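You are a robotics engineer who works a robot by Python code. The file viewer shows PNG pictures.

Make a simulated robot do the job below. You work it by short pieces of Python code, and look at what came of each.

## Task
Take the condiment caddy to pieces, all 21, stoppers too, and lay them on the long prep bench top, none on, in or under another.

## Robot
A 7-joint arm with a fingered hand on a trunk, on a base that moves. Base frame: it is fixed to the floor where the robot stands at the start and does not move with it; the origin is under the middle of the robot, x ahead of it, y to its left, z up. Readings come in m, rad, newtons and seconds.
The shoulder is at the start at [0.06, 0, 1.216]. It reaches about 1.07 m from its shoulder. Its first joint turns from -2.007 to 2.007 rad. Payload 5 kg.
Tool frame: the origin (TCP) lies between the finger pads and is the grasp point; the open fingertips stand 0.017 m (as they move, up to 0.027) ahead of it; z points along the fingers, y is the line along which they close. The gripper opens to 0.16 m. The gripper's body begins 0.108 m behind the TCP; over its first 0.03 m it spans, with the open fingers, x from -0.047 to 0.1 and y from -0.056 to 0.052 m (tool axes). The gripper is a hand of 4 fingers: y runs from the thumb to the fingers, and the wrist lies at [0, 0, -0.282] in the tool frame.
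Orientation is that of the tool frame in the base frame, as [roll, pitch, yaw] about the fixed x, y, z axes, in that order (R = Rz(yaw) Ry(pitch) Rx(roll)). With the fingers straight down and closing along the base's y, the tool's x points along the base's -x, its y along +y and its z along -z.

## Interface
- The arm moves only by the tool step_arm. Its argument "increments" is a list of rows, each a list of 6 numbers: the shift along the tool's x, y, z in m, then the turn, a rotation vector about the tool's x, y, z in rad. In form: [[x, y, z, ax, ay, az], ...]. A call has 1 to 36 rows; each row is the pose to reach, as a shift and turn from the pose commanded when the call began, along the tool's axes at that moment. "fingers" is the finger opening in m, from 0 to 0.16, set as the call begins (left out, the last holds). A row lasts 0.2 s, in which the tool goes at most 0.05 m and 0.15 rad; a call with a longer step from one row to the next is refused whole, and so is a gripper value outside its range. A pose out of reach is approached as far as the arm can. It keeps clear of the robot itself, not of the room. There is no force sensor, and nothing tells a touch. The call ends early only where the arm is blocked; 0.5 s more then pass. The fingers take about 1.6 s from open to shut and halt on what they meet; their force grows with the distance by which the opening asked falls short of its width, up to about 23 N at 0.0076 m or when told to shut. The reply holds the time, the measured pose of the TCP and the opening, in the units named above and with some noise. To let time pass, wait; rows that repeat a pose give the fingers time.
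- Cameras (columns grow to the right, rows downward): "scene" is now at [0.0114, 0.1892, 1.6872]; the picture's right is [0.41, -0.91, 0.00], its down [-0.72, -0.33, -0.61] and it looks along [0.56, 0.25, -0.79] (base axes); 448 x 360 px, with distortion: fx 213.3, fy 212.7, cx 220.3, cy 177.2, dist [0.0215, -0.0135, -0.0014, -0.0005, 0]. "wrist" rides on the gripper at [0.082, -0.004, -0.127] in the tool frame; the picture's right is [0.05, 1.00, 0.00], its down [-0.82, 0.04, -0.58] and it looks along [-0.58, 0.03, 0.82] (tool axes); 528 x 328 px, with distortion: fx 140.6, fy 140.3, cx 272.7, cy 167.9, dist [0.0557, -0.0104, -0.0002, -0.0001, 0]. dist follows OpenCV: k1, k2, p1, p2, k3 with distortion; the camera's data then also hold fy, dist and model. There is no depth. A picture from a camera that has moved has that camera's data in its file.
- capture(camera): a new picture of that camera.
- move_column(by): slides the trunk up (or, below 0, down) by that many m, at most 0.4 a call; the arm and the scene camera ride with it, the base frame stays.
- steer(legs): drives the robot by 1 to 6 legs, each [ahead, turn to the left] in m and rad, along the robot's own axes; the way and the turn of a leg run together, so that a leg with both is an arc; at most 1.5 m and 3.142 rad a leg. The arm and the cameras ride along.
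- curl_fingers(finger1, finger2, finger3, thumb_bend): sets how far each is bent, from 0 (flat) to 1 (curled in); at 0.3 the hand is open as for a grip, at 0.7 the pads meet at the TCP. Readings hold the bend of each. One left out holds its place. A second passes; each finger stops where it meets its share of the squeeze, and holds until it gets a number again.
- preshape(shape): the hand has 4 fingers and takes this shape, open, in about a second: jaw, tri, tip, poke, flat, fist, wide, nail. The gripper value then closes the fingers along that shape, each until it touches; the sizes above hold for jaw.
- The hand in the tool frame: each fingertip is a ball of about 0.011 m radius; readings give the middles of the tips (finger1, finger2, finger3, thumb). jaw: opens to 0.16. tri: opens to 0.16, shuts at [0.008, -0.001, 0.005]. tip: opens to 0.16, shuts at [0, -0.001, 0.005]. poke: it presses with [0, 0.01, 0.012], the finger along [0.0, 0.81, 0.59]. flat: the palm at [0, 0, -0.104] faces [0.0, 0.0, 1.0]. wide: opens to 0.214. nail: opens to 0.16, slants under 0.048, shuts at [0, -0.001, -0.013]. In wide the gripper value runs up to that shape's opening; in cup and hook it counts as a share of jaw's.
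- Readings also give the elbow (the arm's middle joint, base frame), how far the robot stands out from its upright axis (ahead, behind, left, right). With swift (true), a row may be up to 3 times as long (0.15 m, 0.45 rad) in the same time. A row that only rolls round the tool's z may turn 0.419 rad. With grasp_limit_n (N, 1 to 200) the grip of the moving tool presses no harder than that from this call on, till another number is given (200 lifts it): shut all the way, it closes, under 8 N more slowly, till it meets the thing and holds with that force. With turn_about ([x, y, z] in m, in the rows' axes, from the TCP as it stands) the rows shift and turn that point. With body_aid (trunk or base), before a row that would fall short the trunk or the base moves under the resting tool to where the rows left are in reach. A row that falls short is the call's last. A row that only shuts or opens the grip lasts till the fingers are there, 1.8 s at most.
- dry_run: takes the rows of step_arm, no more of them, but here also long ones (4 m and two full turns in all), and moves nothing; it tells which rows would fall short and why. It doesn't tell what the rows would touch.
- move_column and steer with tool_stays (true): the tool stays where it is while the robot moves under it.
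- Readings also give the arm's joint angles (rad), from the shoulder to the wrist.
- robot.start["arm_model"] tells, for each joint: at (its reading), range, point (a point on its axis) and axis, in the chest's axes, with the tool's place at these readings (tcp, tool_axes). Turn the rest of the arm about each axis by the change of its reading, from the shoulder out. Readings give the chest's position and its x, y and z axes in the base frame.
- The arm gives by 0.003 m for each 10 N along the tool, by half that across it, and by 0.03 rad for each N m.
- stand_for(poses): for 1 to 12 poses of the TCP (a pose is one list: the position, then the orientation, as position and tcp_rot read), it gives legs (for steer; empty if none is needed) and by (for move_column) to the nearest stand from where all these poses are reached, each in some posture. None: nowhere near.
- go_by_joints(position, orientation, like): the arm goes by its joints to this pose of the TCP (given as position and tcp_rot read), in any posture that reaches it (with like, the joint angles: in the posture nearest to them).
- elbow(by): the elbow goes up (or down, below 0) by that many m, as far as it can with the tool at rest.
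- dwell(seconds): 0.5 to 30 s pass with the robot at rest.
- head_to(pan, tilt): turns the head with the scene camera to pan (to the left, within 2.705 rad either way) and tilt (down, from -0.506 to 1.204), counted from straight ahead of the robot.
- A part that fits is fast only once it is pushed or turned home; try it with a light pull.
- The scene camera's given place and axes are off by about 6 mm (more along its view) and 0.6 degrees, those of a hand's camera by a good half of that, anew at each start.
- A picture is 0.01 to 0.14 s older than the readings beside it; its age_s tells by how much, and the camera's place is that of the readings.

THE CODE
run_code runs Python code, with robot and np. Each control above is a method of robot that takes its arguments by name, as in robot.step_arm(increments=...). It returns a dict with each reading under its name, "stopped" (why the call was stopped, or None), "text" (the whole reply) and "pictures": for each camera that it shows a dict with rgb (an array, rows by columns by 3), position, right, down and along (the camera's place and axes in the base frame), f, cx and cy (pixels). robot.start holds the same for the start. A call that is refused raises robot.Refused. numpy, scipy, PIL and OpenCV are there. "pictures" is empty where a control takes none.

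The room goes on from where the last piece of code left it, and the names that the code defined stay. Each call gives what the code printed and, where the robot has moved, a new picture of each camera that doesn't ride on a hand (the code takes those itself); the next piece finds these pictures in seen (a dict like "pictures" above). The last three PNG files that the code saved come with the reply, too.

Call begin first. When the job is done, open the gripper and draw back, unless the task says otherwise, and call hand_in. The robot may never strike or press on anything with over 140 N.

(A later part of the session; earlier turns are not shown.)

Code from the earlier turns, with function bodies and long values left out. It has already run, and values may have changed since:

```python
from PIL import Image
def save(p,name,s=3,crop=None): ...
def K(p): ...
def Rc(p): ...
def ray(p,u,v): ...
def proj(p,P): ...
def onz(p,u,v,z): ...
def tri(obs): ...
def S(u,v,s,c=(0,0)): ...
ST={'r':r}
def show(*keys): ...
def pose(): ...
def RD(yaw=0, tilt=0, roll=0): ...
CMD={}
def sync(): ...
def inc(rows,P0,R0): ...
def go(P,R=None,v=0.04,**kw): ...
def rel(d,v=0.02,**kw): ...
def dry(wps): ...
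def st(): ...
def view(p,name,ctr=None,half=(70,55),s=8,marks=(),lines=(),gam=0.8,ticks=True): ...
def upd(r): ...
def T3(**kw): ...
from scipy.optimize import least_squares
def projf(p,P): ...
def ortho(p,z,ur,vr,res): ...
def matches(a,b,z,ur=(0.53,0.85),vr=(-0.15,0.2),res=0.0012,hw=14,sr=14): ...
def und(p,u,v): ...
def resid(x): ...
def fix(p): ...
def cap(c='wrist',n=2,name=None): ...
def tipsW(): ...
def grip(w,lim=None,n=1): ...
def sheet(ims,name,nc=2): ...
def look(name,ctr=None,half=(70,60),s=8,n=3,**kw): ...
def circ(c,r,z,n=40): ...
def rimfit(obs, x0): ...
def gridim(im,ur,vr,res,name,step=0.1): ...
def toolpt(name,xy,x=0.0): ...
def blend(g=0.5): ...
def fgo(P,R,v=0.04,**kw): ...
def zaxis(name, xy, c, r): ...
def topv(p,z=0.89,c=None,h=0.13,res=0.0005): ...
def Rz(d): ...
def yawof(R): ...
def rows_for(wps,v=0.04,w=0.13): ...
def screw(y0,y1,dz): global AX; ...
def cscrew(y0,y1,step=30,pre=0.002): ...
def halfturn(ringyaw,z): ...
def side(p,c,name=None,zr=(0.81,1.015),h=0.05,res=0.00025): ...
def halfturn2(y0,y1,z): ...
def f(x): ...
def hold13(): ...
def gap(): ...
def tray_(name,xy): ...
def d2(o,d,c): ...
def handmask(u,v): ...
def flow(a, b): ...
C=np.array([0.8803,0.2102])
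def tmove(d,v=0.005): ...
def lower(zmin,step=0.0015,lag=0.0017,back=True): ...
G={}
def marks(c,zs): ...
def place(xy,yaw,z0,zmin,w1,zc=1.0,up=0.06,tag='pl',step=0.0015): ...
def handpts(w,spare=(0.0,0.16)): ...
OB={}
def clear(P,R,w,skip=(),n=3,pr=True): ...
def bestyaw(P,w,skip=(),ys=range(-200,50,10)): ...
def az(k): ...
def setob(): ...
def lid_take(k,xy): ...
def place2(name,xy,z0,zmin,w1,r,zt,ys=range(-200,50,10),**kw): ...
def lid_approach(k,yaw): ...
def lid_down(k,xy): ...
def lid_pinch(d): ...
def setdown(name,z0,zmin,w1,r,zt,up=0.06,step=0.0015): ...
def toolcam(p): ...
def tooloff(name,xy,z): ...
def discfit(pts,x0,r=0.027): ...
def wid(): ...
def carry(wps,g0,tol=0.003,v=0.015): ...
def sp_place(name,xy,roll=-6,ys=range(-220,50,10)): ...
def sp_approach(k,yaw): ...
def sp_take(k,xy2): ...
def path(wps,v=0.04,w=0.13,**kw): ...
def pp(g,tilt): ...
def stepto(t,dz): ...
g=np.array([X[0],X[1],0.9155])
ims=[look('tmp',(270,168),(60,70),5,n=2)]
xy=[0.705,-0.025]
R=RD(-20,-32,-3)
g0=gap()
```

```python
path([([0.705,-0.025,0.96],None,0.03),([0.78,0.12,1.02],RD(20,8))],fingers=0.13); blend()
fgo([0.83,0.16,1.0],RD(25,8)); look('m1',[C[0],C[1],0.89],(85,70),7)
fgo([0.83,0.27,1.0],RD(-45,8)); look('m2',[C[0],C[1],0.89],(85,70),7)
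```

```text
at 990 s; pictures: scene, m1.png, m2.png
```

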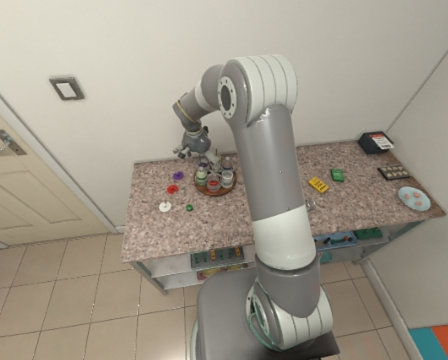

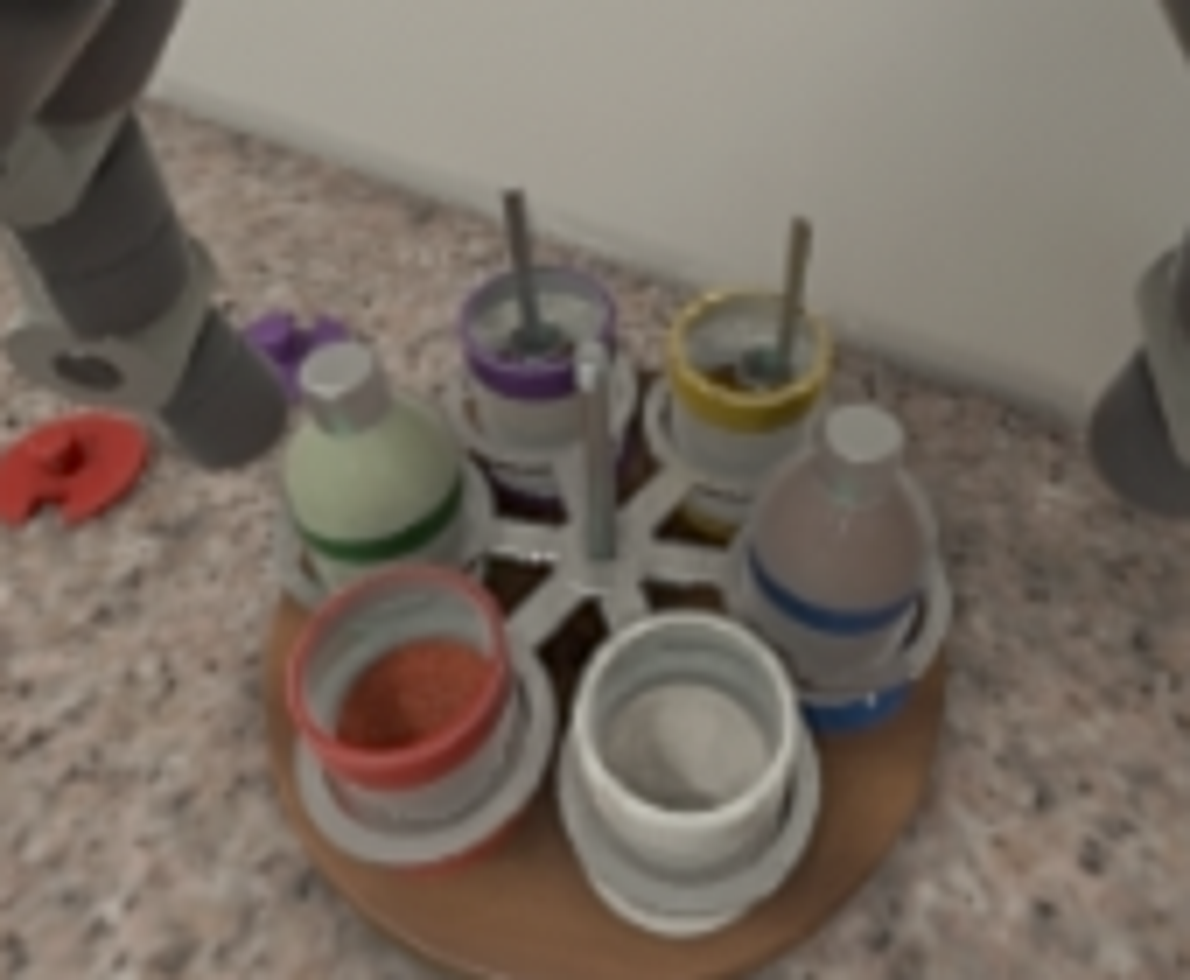

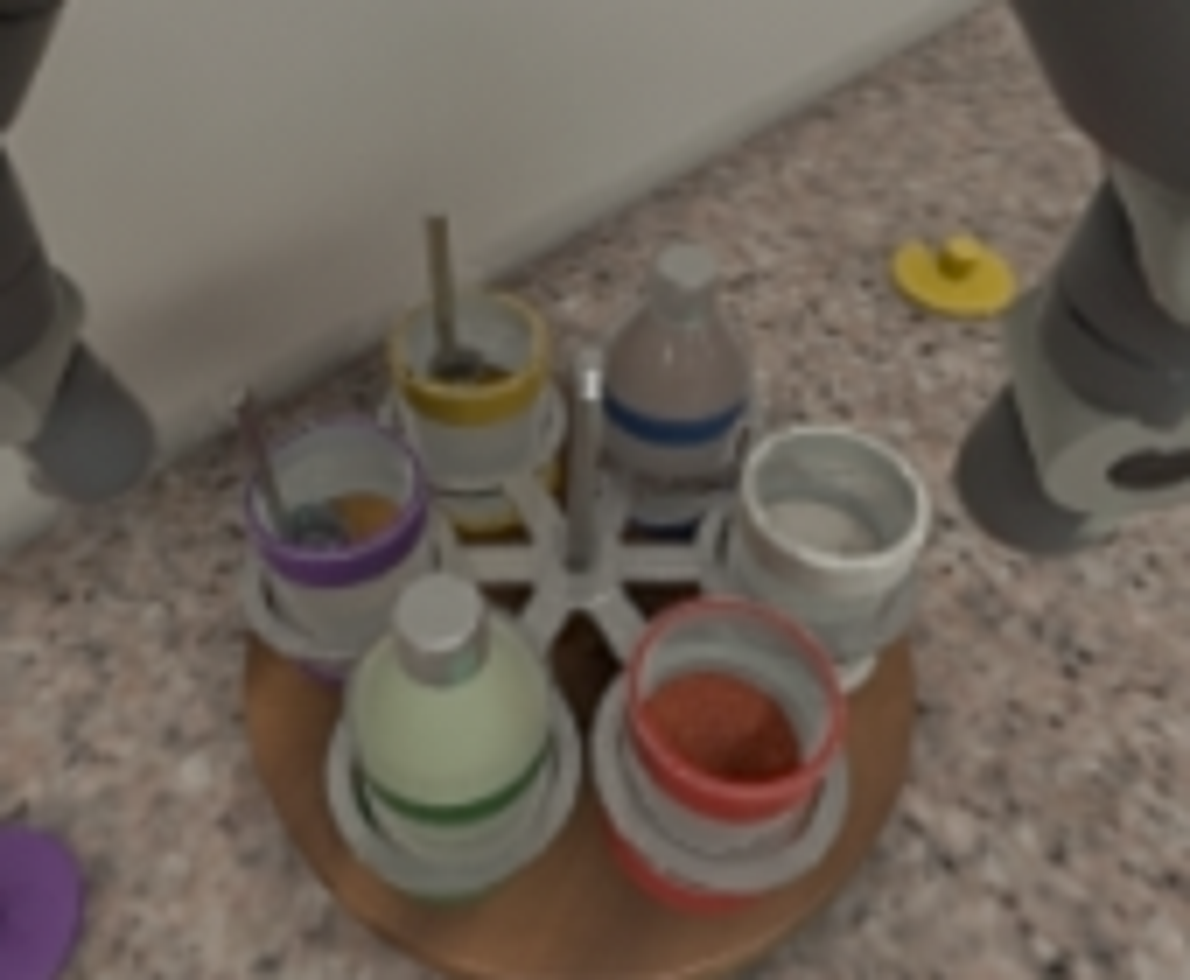

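```python
for k,a,b in [('green',(337,369),(439,609)),('blue',(864,433),(685,264)),('rod',(591,350),(588,360)),('red',(398,662),(735,697)),('white',(684,720),(835,495)),('yellow',(748,345),(470,340)),('purple',(538,317),(337,487))]:
    G[k],e=T3(m1=a,m2=b); print(k,G[k],e)
C=G['rod'][:2].copy(); OB['tray']=(C,0.11,0.82);OB['rack']=(C,0.104,0.853);OB['rod']=(C,0.004,0.942)
for k in ('red','white','yellow','purple'): OB[k]=(G[k][:2],0.026,0.889)
for k in ('green','blue'): OB[k]=(G[k][:2],0.026,0.885); OB[k+'neck']=(G[k][:2],0.011,0.921)
def cyl_approach(k,yaw,zg,ztop,w,skip=(),roll=0):
    g=G[k]; R=RD(yaw,0,roll); assert clear([g[0],g[1],zg],R,w,skip=(k,k+'neck',k+'sp')+skip)>0.003
    fgo([*CMD['P'][:2],max(1.0,CMD['P'][2])],CMD['R'],0.03)
    fgo([min(g[0],0.88),g[1],1.0],R,fingers=w); fgo([g[0],g[1],ztop+0.028],R,0.02); st()
    look('g2',(270,160),(50,50),7,marks=[[*CMD['P'][:2],ztop]])
cyl_approach('green',20,0.916,0.920,0.04,roll=-3)
```

```text
green [0.8618 0.2759 0.9194] [0.0008 0.0008]
blue [0.9076 0.1443 0.9183] [0.0007 0.0007]
rod [0.884  0.2097 0.9378] [0.0012 0.0012]
red [0.8132 0.2259 0.8845] [0.0013 0.0013]
white [0.8336 0.1571 0.8847] [0.0005 0.0005]
yellow [0.9528 0.1946 0.886 ] [0.0005 0.0005]
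purple [0.9321 0.2618 0.885 ] [0.0012 0.0012]
clear [(-0.0016, 'rod', 4), (0.0293, 'purple', 4), (0.0305, 'red', 4)]
Traceback (most recent call last):
  File "code108", line 12, in <module>
    cyl_approach('green',20,0.916,0.920,0.04,roll=-3)
    ~~~~~~~~~~~~^^^^^^^^^^^^^^^^^^^^^^^^^^^^^^^^^^^^^
  File "code108", line 8, in cyl_approach
    g=G[k]; R=RD(yaw,0,roll); assert clear([g[0],g[1],zg],R,w,skip=(k,k+'neck',k+'sp')+skip)>0.003
                                     ^^^^^^^^^^^^^^^^^^^^^^^^^^^^^^^^^^^^^^^^^^^^^^^^^^^^^^^^^^^^^
AssertionError
at 990 s; pictures: none, as the robot has not moved
```

```python
def pickyaw(k,zg,w,roll=0,ys=range(-200,60,10)):
    s=[(min(clear([*G[k][:2],zg],RD(y,0,roll),w,skip=(k,k+'neck',k+'sp'),pr=False),0.015),-abs(y+40),y) for y in ys]; s.sort(reverse=True); print(s[:3]); return s[0][2]
y=pickyaw('green',0.916,0.04,-3)
cyl_approach('green',y,0.916,0.920,0.04,roll=-3)
```

```text
[(0.015, -30, -10), (0.015, -50, -90), (0.015, -90, 50)]
clear [(0.015, 'rod', 4), (0.0175, 'red', 4), (0.0443, 'purple', 4)]
t 993.5 P [0.8637 0.2757 0.9485] err [ 0.001  -0.0001  0.0002] rerr [-0.0009  0.0006  0.0013] w 0.0393 tip bend [0.02, 0.6, 0.02, 0.6] q [0.061, 0.833, 0.367, 1.473, -0.557, 1.018, -1.288]
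at 994 s; pictures: scene, g2.png
```

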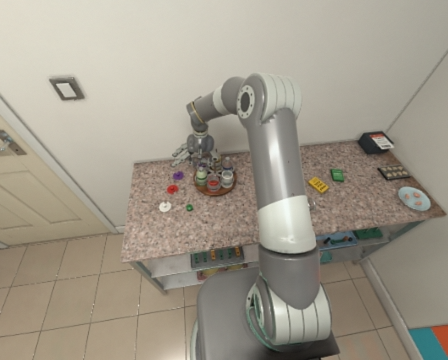

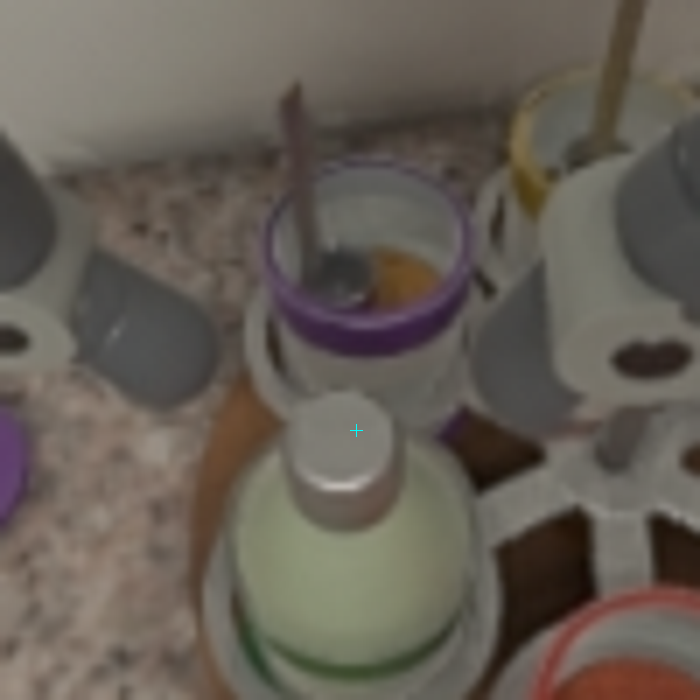

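```python
def cyl_take(k,xy,zg,ztop,lim=200,lift=0.085):
    o,X=tooloff('g2',xy,ztop); print(X-CMD['P'])
    rel([*(X[:2]-CMD['P'][:2]),0],0.005); tmove([0.0,0.0008,0]); go([*CMD['P'][:2],zg],None,0.007); st()
    a=look('tmp',(270,160),(55,55),4,n=1)
    grip(0.0,lim); hold13(); print(gap())
    b=look('tmp',(270,160),(55,55),4,n=1)
    rel([0,0,0.012],0.003); rel([0,0,lift-0.012],0.007); st(); print(gap())
    c=look('tmp',(270,160),(55,55),4,n=1); sheet([a,b,c],'sh',3)
    for kk in (k,k+'neck',k+'sp'): OB.pop(kk,None)
cyl_take('green',(342,440),0.917,0.920,15)
```

```text
[-0.0023  0.0015 -0.0282]
t 996.3 P [0.8611 0.2765 0.916 ] err [ 0.0005 -0.0017 -0.001 ] rerr [-0.0009 -0.0004  0.0023] w 0.0393 tip bend [0.02, 0.6, 0.02, 0.61] q [0.054, 0.874, 0.356, 1.487, -0.555, 0.951, -1.255]
0.016600000000000004
t 1003.6 P [0.8601 0.2757 1.0019] err [-0.0005 -0.0024 -0.0001] rerr [-0.0029 -0.0014  0.0012] w 0.1327 fingers bend [0.02, 0.66, 0.05, 0.66] q [0.072, 0.747, 0.38, 1.47, -0.555, 1.117, -1.335]
0.016600000000000004
at 1004 s; pictures: scene, tmp.png, sh.png
```

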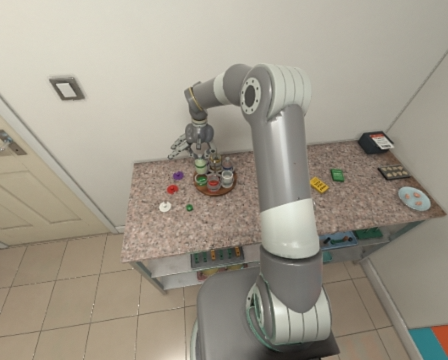

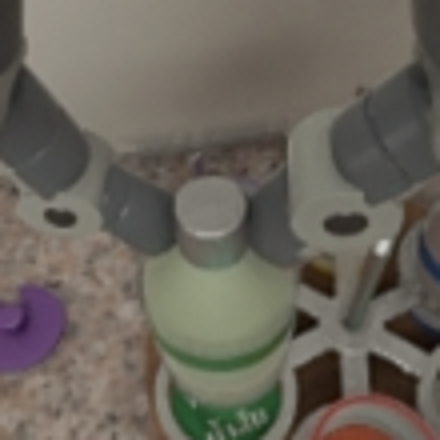

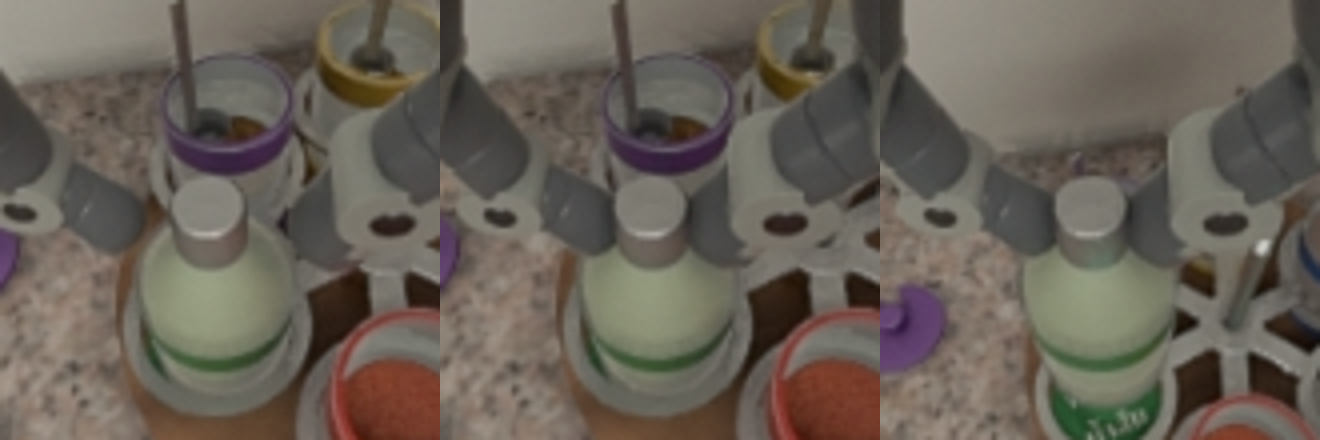

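```python
def cyl_place(name,xy,yaw,zc,w1,r,zt,roll=-3,up=0.06,via=None):
    R=RD(yaw,0,roll); assert clear([*xy,zc-0.003],R,w1)>0.008
    t=dry([([*xy,1.0],R),([*xy,zc-0.008],R)]); assert t.startswith('every'),t
    g0=gap()
    carry(([([*via,CMD['P'][2]],None)] if via else [])+[([*xy,CMD['P'][2]-0.01],R),([*xy,zc+0.025],R)],g0,v=0.018)
    setdown(name,zc+0.007,zc-0.012,w1,r,zt,up=up)
cyl_place('greenbottle',(0.835,0.545),-10,0.9035,0.04,0.026,0.907)
```

```text
clear [(0.0754, 'redlid', 4), (0.0858, 'whitelid', 4), (0.1255, 'purplelid', 4)]
0.0166 0.0166 touch [(0.9092, -0.6), (0.9078, -0.6), (0.9063, -0.7), (0.9048, -0.4), (0.9033, -0.0), (0.9018, -1.3), (0.9003, -0.5), (0.8988, 0.1), (0.8973, 0.8)] contact z 0.8993549528874126
at 1025 s; pictures: scene, tmp.png, pl.png
```

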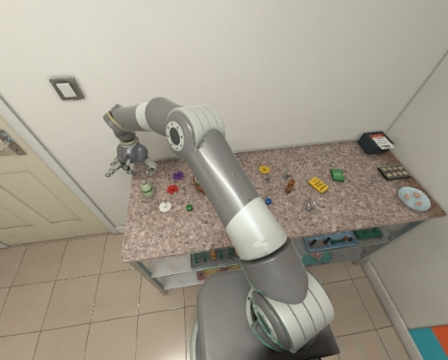

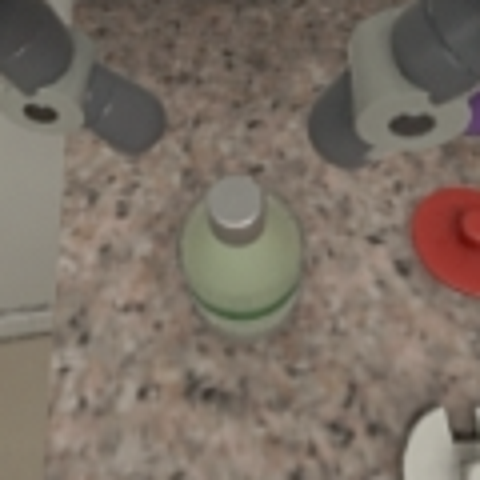

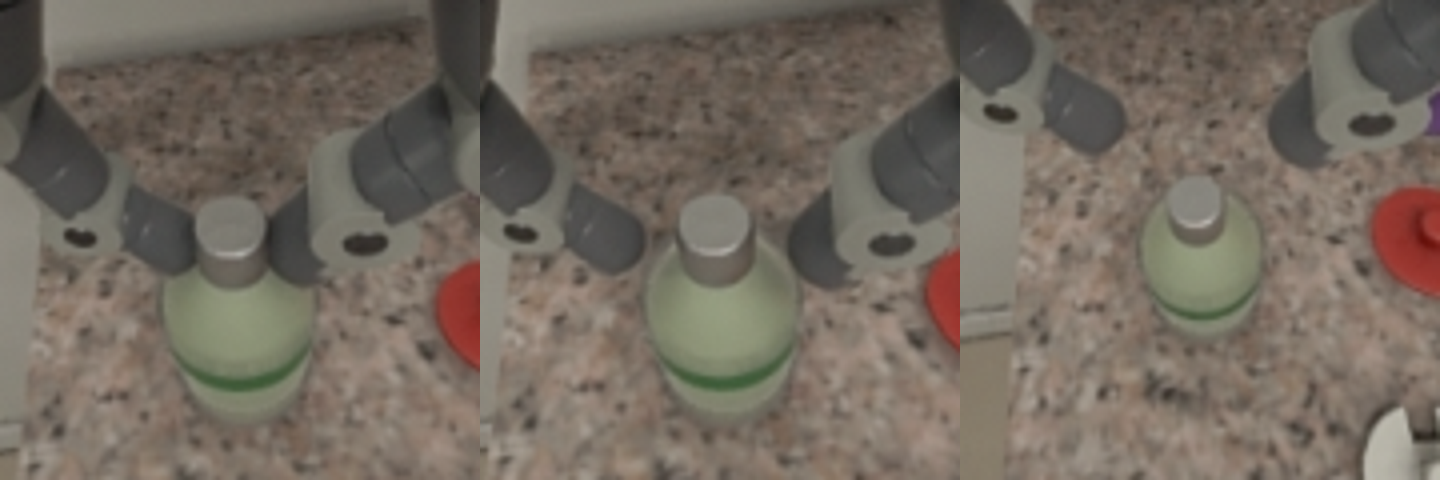

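```python
y=pickyaw('blue',0.916,0.04,-3); cyl_approach('blue',y,0.916,0.920,0.04,roll=-3)
```

```text
[(0.015, -150, -190), (0.0141, -90, 50), (0.0131, -160, -200)]
clear [(0.0155, 'yellow', 4), (0.016, 'rod', 4), (0.0275, 'wall', 6)]
t 1032.3 P [0.9065 0.1447 0.9492] err [-0.0005  0.0002  0.0006] rerr [-0.0044 -0.0013 -0.0011] w 0.0379 tip bend [0.01, 0.6, 0.02, 0.6] q [-0.229, 0.915, -0.34, 1.302, -0.058, 1.152, 1.302]
at 1033 s; pictures: scene, g2.png
```

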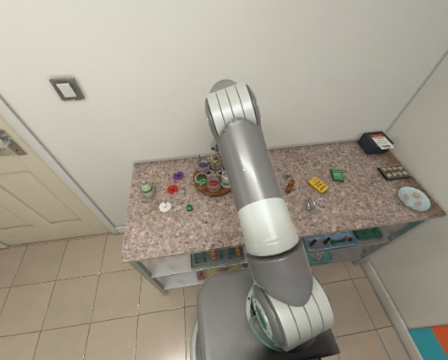

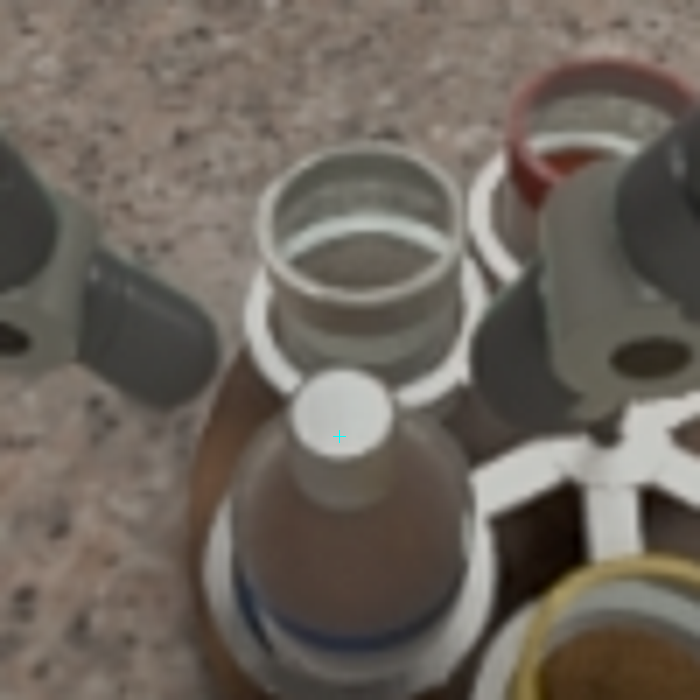

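```python
cyl_take('blue',(343,415),0.917,0.920,15,lift=0.1); assert 0.013<gap()<0.023
Image.open('sh.png').save('sh0.png')
cyl_place('bluebottle',(0.60,-0.095),-60,0.901,0.04,0.026,0.907,via=(0.84,0.05))
```

```text
[-0.0027 -0.0008 -0.0286]
t 1035.1 P [0.9045 0.1415 0.9186] err [ 0.0003 -0.0014  0.0016] rerr [-0.0024  0.0007 -0.001 ] w 0.0379 tip bend [0.01, 0.6, 0.02, 0.6] q [-0.22, 0.951, -0.33, 1.318, -0.026, 1.086, 1.314]
0.0177
t 1042.8 P [0.9038 0.1434 1.0161] err [-0.0004  0.0004 -0.0009] rerr [-0.0024  0.0007 -0.001 ] w 0.1374 fingers bend [0.0, 0.67, 0.01, 0.65] q [-0.243, 0.82, -0.368, 1.293, -0.115, 1.274, 1.264]
0.0177
clear [(0.0541, 'bluestop', 1), (0.0614, 'sleeve', 3), (0.0712, 'ring', 4)]
0.0177 0.0177 0.0177 touch [(0.9064, 0.6), (0.9049, 1.2), (0.9034, 1.0), (0.9019, 1.3), (0.9004, 1.5), (0.8989, 2.3)] contact z 0.9011997780801584
at 1064 s; pictures: scene, sh0.png, tmp.png, pl.png
```

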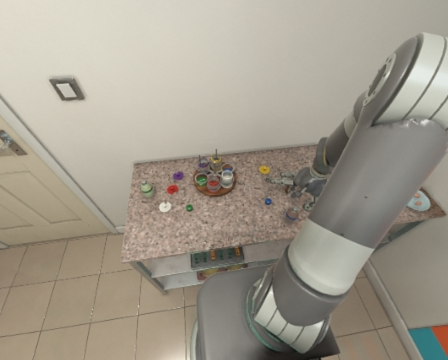

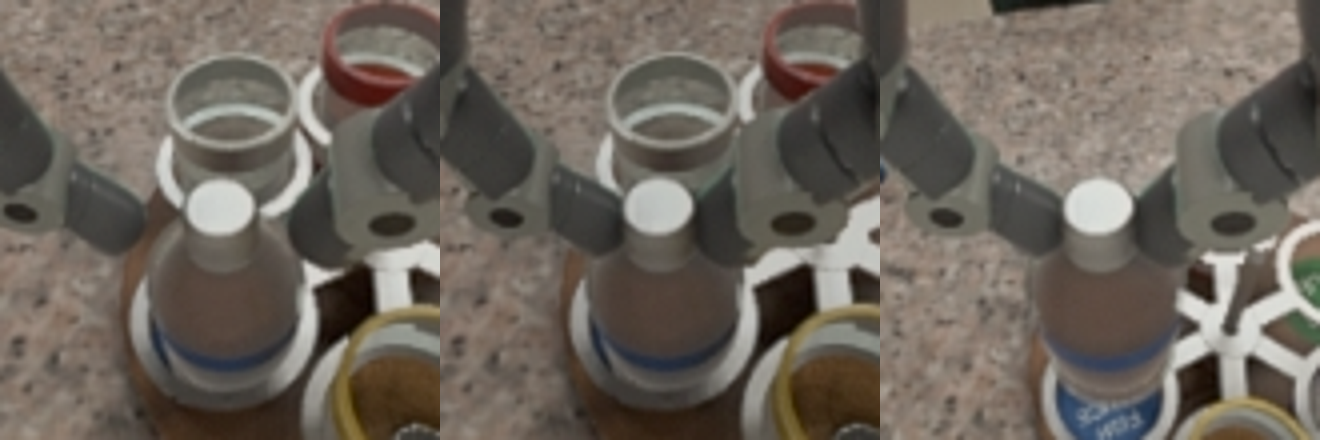

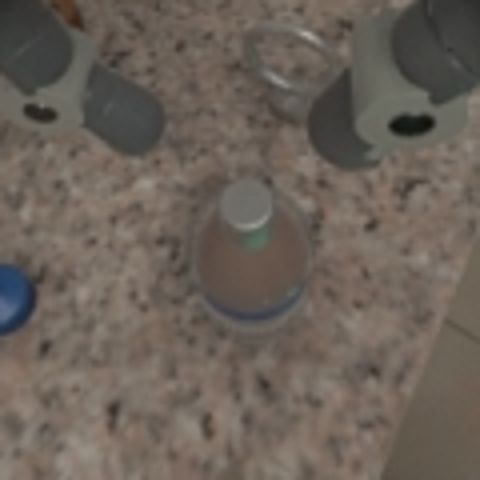

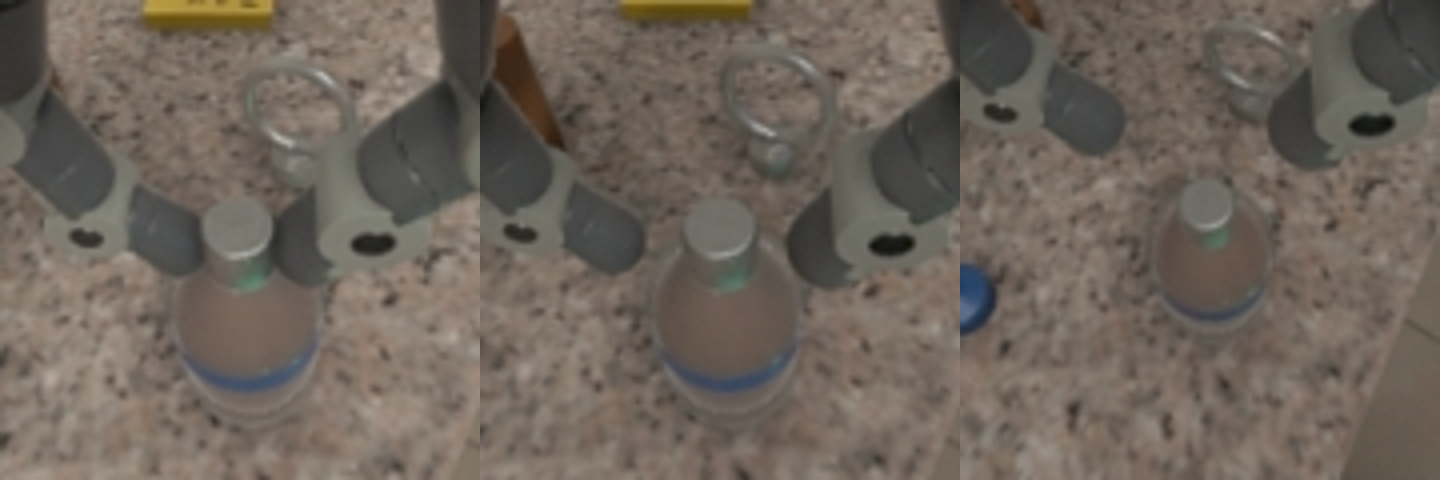

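```python
rel([0,0,0.04],0.02)
for k in ('red','white','purple','yellow'): print(k,end=''); pickyaw(k,0.881,0.066,-2,range(-230,70,5))
y=pickyaw('red',0.881,0.066,-2,range(-230,60,5)); cyl_approach('red',y,0.881,0.886,0.066,roll=-2)
```

```text
red[(0.0104, -10, -30), (0.0104, -170, -210), (0.0104, -175, -215)]
white[(0.0104, -75, -115), (0.0104, -100, 60), (0.0104, -105, 65)]
purple[(0.0104, -105, 65), (0.0084, -100, 60), (0.004, -95, 55)]
yellow[(0.0004, -15, -25), (-0.0009, -180, -220), (-0.0034, -20, -20)]
[(0.0104, -10, -30), (0.0104, -170, -210), (0.0104, -175, -215)]
clear [(0.0104, 'rack', 4), (0.0125, 'white', 4), (0.0182, 'purple', 3)]
t 1068.6 P [0.8131 0.2265 0.9142] err [-0.0001  0.0003  0.0001] rerr [-0.0012  0.0022 -0.002 ] w 0.0651 tip bend [0.01, 0.54, 0.02, 0.54] q [0.068, 0.756, 0.257, 1.707, -0.436, 0.801, -0.96]
at 1069 s; pictures: scene, g2.png
```

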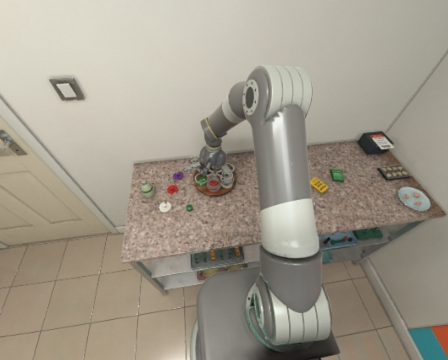

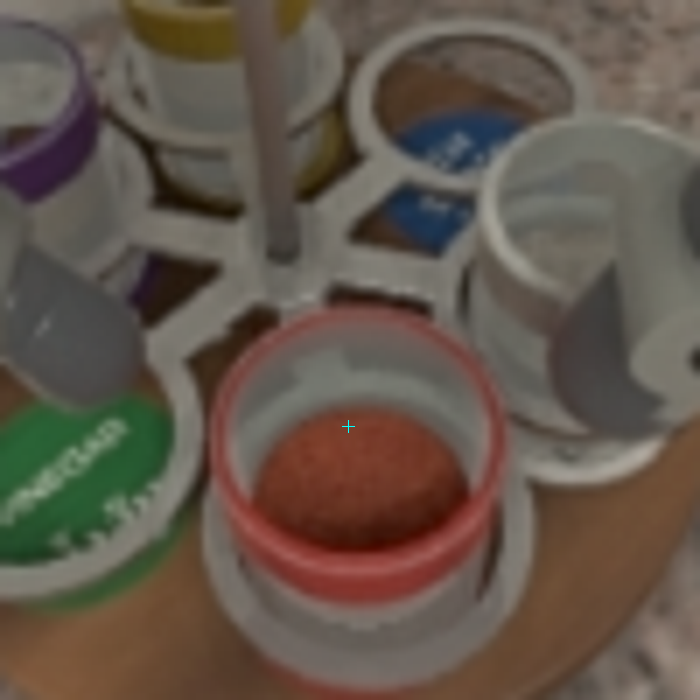

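```python
def rimpx(pts,z):
    X=np.array([tooloff('g2',p,z)[1][:2] for p in pts])
    s=least_squares(lambda x:np.linalg.norm(X-x[:2],axis=1)-x[2],[*X.mean(0),0.025]); print('rim',s.x,np.abs(s.fun).max()); return s.x[:2]
def jar_take(k,pts,zg=0.881,lift=0.1):
    c=rimpx(pts,0.886); print(c-CMD['P'][:2])
    rel([*(c-CMD['P'][:2]),0],0.005); tmove([0.0,0.0008,0]); go([*CMD['P'][:2],zg],None,0.007); st()
    a=look('tmp',(270,160),(65,60),4,n=1)
    grip(0.0,15); hold13(); print(gap())
    b=look('tmp',(270,160),(65,60),4,n=1)
    rel([0,0,0.012],0.003); rel([0,0,lift-0.012],0.007); st(); print(gap())
    c=look('tmp',(270,160),(65,60),4,n=1); sheet([a,b,c],'sh0',3)
    for kk in (k,k+'sp'): OB.pop(kk,None)
    assert 0.044<gap()<0.054
jar_take('red',[(212,435),(508,435),(360,305),(360,570)])
```

```text
rim [0.8123 0.2242 0.0256] 5.2665448352536e-06
[-0.0009 -0.002 ]
t 1071.7 P [0.812  0.2257 0.8796] err [-0.0007  0.0009 -0.0014] rerr [-0.0022  0.0022 -0.002 ] w 0.0651 tip bend [0.01, 0.54, 0.02, 0.54] q [0.059, 0.817, 0.241, 1.703, -0.435, 0.733, -0.932]
0.047599999999999996
t 1079.4 P [0.8131 0.2256 0.9811] err [0.0005 0.0007 0.0001] rerr [-0.0032  0.0003 -0.0041] w 0.1515 fingers bend [0.01, 0.59, 0.08, 0.58] q [0.091, 0.641, 0.281, 1.705, -0.436, 0.934, -1.026]
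0.047599999999999996
at 1080 s; pictures: scene, tmp.png, sh0.png
```

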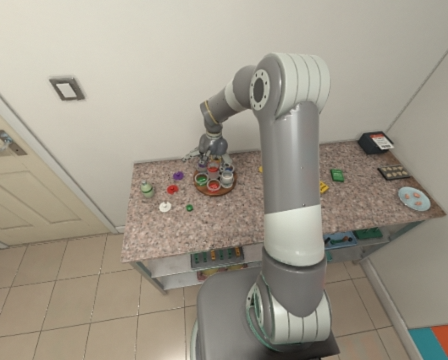

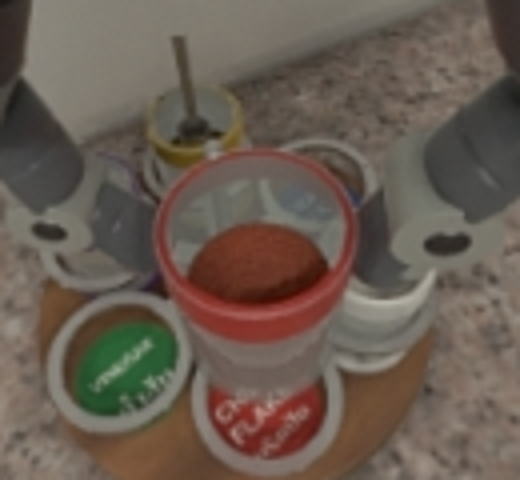

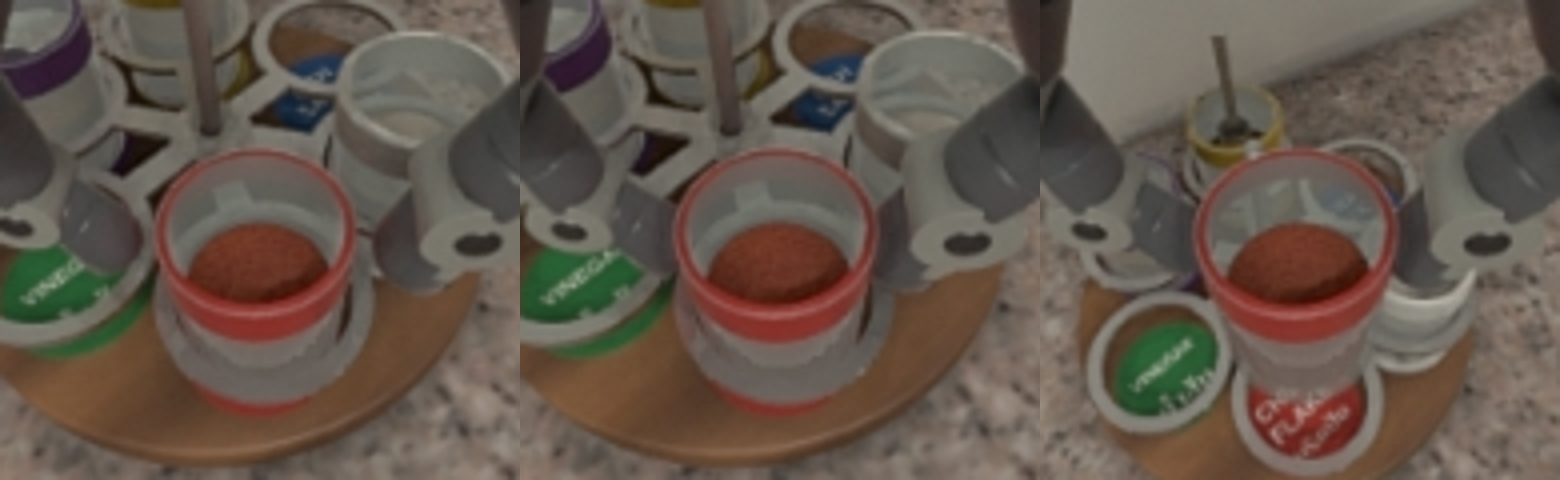

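```python
cyl_place('redjar',(0.59,0.555),-20,0.865,0.068,0.026,0.873,roll=-2); Image.open('pl.png').save('pl0.png')
y=pickyaw('white',0.881,0.066,-2,range(-230,50,5)); cyl_approach('white',y,0.881,0.886,0.066,roll=-2)
```

```text
clear [(0.1386, 'whitelid', 4), (0.1622, 'greenbottle', 3), (0.1857, 'greenstop', 4)]
0.0476 0.0476 touch [(0.8702, 0.0), (0.8688, 1.0), (0.8673, 1.0), (0.8658, 0.9), (0.8643, 1.1), (0.8628, 1.0), (0.8613, 1.0), (0.8598, 1.8)] contact z 0.8615342791053802
[(0.0109, -45, 5), (0.0105, -50, 10), (0.0104, -55, 15)]
clear [(0.0109, 'rack', 4), (0.0142, 'rod', 3), (0.0394, 'purple', 3)]
t 1106.2 P [0.8337 0.1568 0.9146] err [ 0.0001 -0.0001  0.0003] rerr [-0.0005  0.0001 -0.0016] w 0.0661 tip bend [0.02, 0.53, 0.01, 0.53] q [0.246, 0.808, 0.342, 1.627, -0.541, 0.892, -1.67]
at 1107 s; pictures: scene, pl.png, pl0.png, g2.png
```

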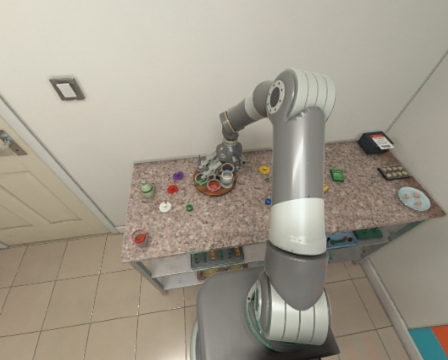

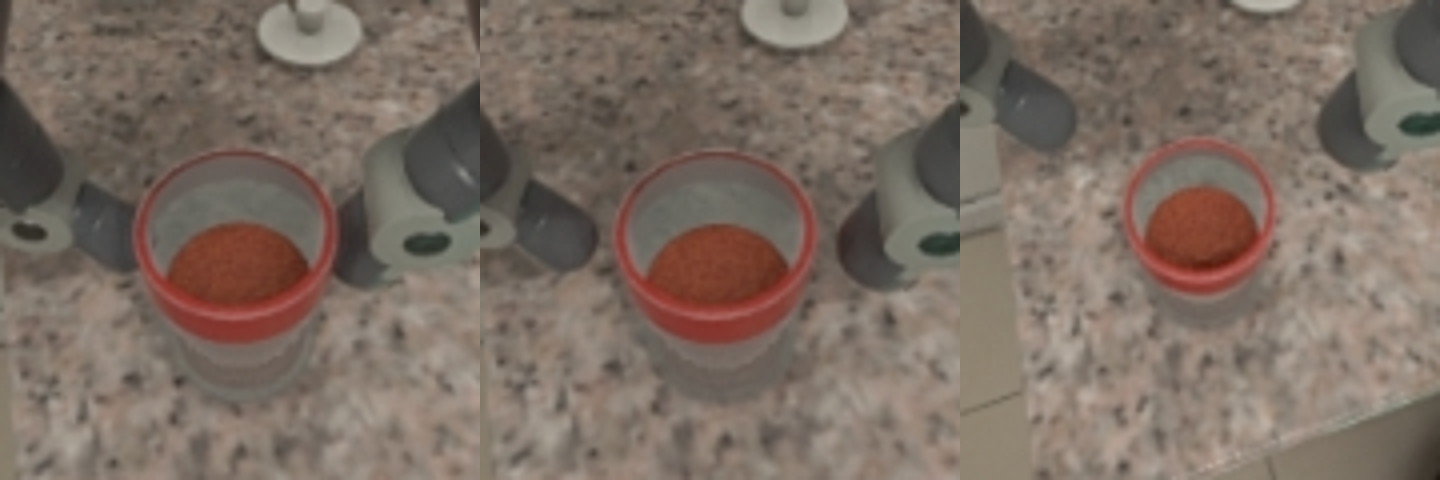

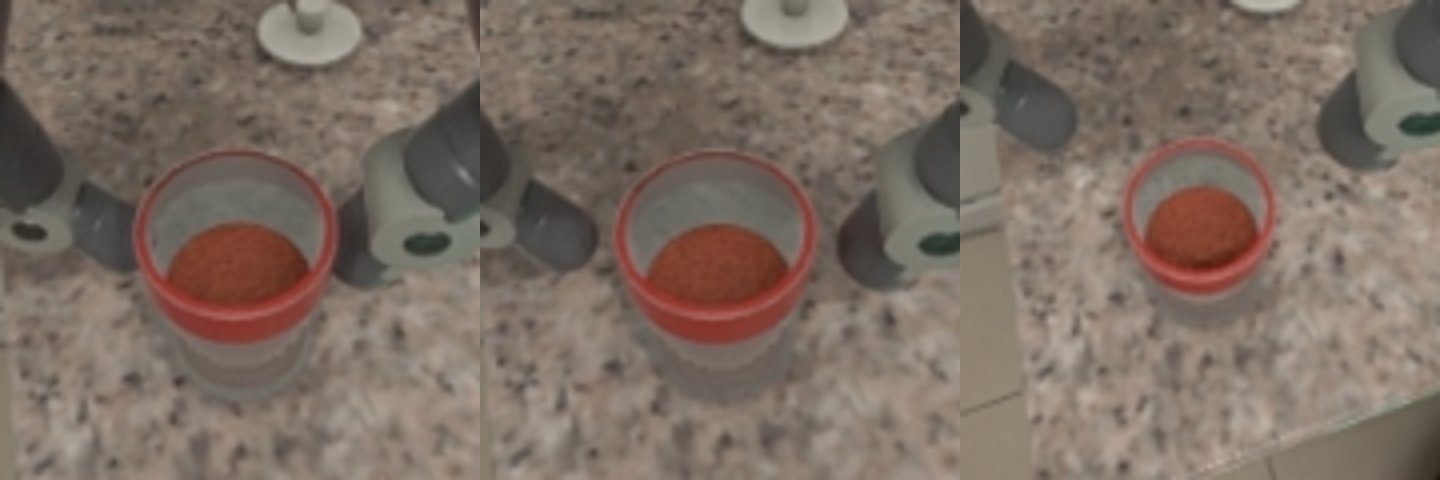

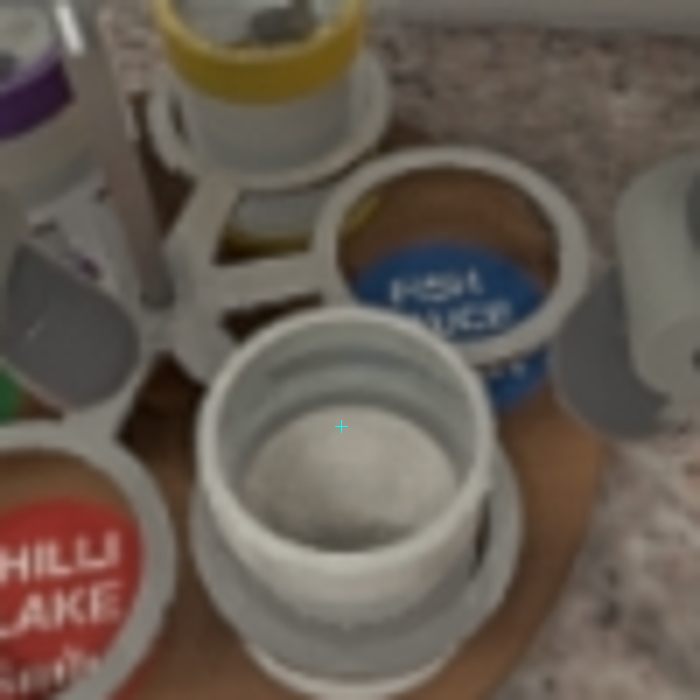

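```python
jar_take('white',[(196,440),(492,440),(345,305),(345,572)])
xy=(0.685,0.56); y=bestyaw([*xy,0.86],0.068,ys=range(-120,30,10))
cyl_place('whitejar',xy,y,0.863,0.068,0.026,0.873,roll=-2,via=(0.74,0.18))
```

```text
rim [0.8337 0.1575 0.0258] 8.798564742714884e-05
[0.0001 0.0006]
t 1108.8 P [0.8344 0.158  0.882 ] err [ 0.0008 -0.0003  0.001 ] rerr [-0.0005 -0.0019 -0.0017] w 0.0661 tip bend [0.02, 0.53, 0.01, 0.53] q [0.232, 0.867, 0.326, 1.618, -0.545, 0.833, -1.639]
0.0458
t 1116.6 P [0.8342 0.1572 0.9831] err [ 0.0005 -0.0012  0.0021] rerr [ 0.0015 -0.0009 -0.0017] w 0.1512 fingers bend [0.0, 0.59, 0.02, 0.58] q [0.265, 0.702, 0.372, 1.616, -0.538, 1.023, -1.735]
0.0458
yaw (0.03, -20, -40)
clear [(0.0301, 'redjar', 4), (0.0534, 'greenbottle', 3), (0.071, 'whitelid', 4)]
0.0458 0.0458 0.0458 touch [(0.8688, -0.0), (0.8672, 0.2), (0.8658, -0.1), (0.8643, -0.2), (0.8628, 0.2), (0.8613, 1.6)] contact z 0.8630528751337142
at 1137 s; pictures: scene, sh0.png, tmp.png, pl.png
```

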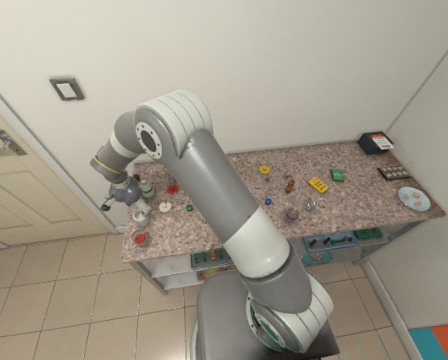

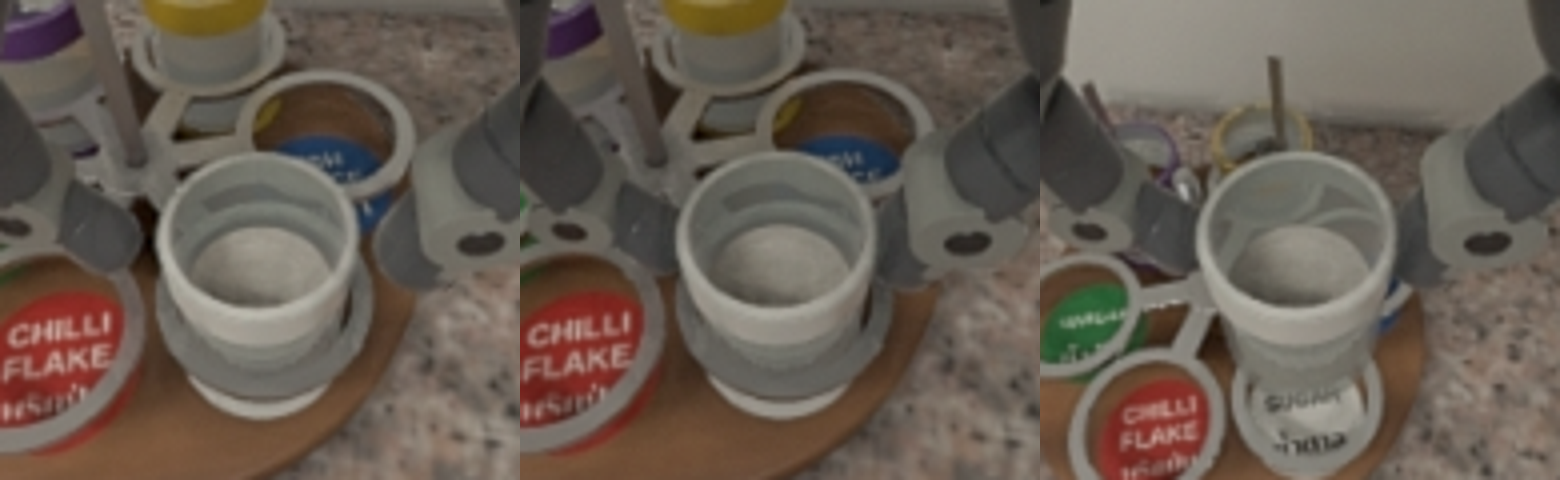

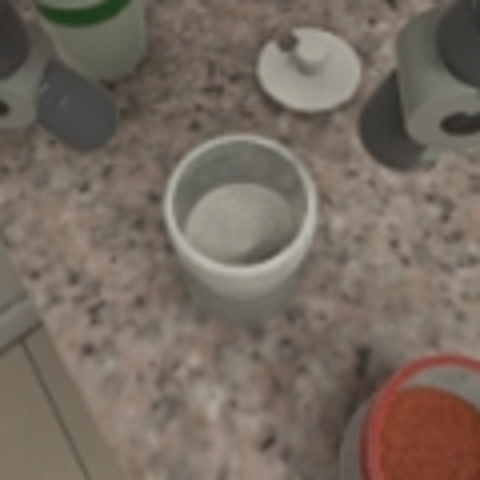

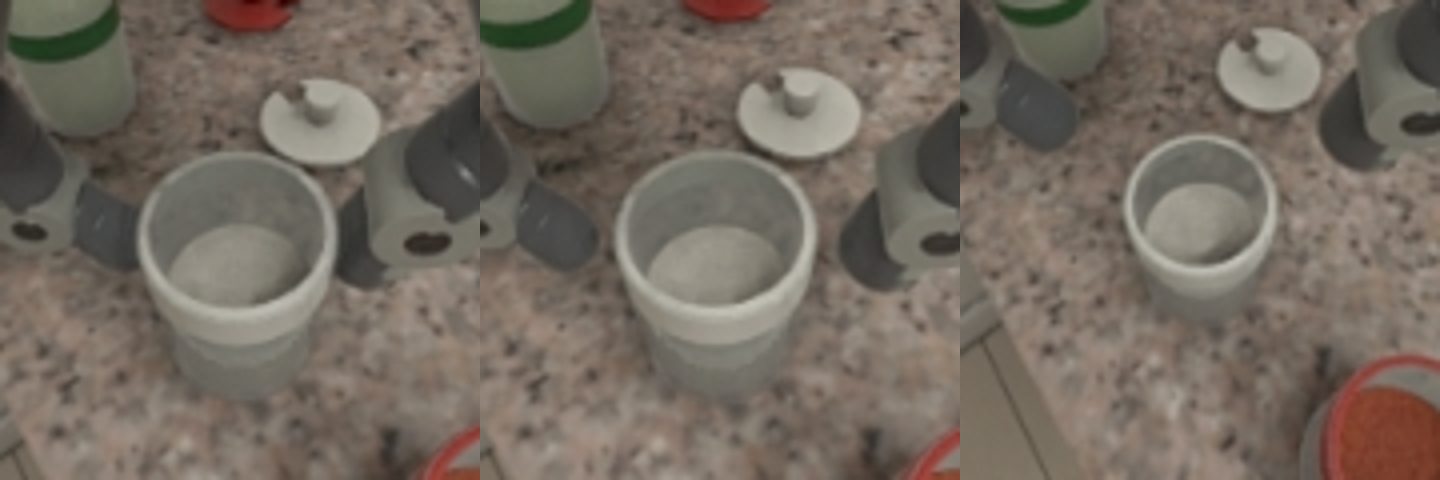

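```python
rel([0,0,0.08],0.03)
y=pickyaw('purple',0.881,0.064,-2,range(40,62,2)); cyl_approach('purple',y,0.881,0.886,0.064,roll=-2)
```

```text
[(0.0084, -100, 60), (0.0067, -98, 58), (0.005, -96, 56)]
clear [(0.0084, 'yellow', 4), (0.0104, 'rack', 4), (0.0225, 'yellowsp', 4)]
t 1143.5 P [0.9327 0.2603 0.9127] err [ 0.0003 -0.0008 -0.0007] rerr [ 0.0002  0.0049 -0.0001] w 0.0634 tip bend [0.01, 0.54, 0.01, 0.54] q [0.077, 1.101, 0.466, 1.075, -0.808, 1.283, -2.592]
at 1144 s; pictures: scene, g2.png
```

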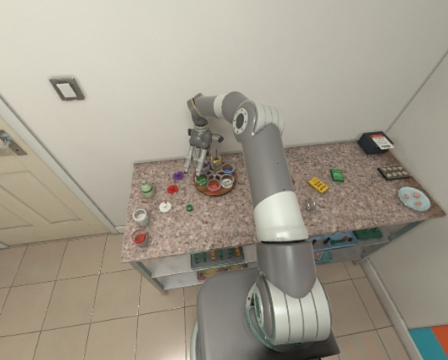

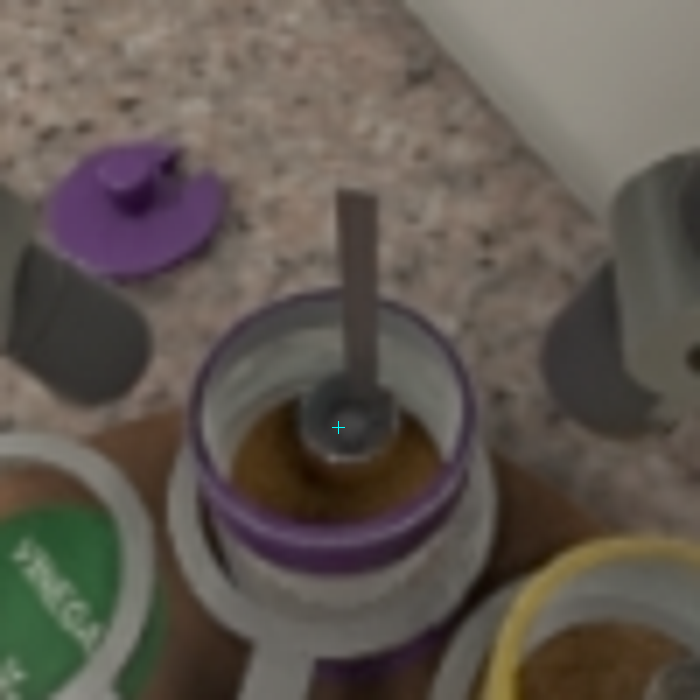

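```python
jar_take('purple',[(188,418),(477,418),(333,287),(333,544)])
xy=(0.60,0.43); y=bestyaw([*xy,0.86],0.068,ys=range(-120,30,10))
cyl_place('purplejar',xy,y,0.863,0.068,0.026,0.873,roll=-2,via=(0.86,0.33),up=0.075); print(y)
```

```text
rim [0.932  0.2658 0.0254] 8.320981932256541e-05
[-0.0004  0.0047]
t 1146.5 P [0.929  0.2656 0.8831] err [-0.0024 -0.0006  0.0021] rerr [ 0.0002  0.0019 -0.0012] w 0.0634 tip bend [0.01, 0.54, 0.01, 0.54] q [0.068, 1.143, 0.459, 1.082, -0.805, 1.225, -2.555]
0.04739999999999999
t 1154.2 P [0.9306 0.2658 0.9825] err [-0.0008 -0.0004  0.0015] rerr [ 0.0002  0.0019 -0.0012] w 0.1525 fingers bend [0.0, 0.59, 0.01, 0.57] q [0.073, 1.002, 0.469, 1.075, -0.801, 1.393, -2.642]
0.04739999999999999
yaw (0.0254, -20, -80)
clear [(0.0287, 'whitelid', 1), (0.0448, 'greenstop', 3), (0.0452, 'whitejar', 1)]
0.0474 0.0474 0.0474 touch [(0.8688, 0.1), (0.8674, -0.9), (0.8659, -2.0), (0.8644, -0.5), (0.8629, 0.4)] contact z 0.8651884747885152
-80
at 1174 s; pictures: scene, sh0.png, tmp.png, pl.png
```

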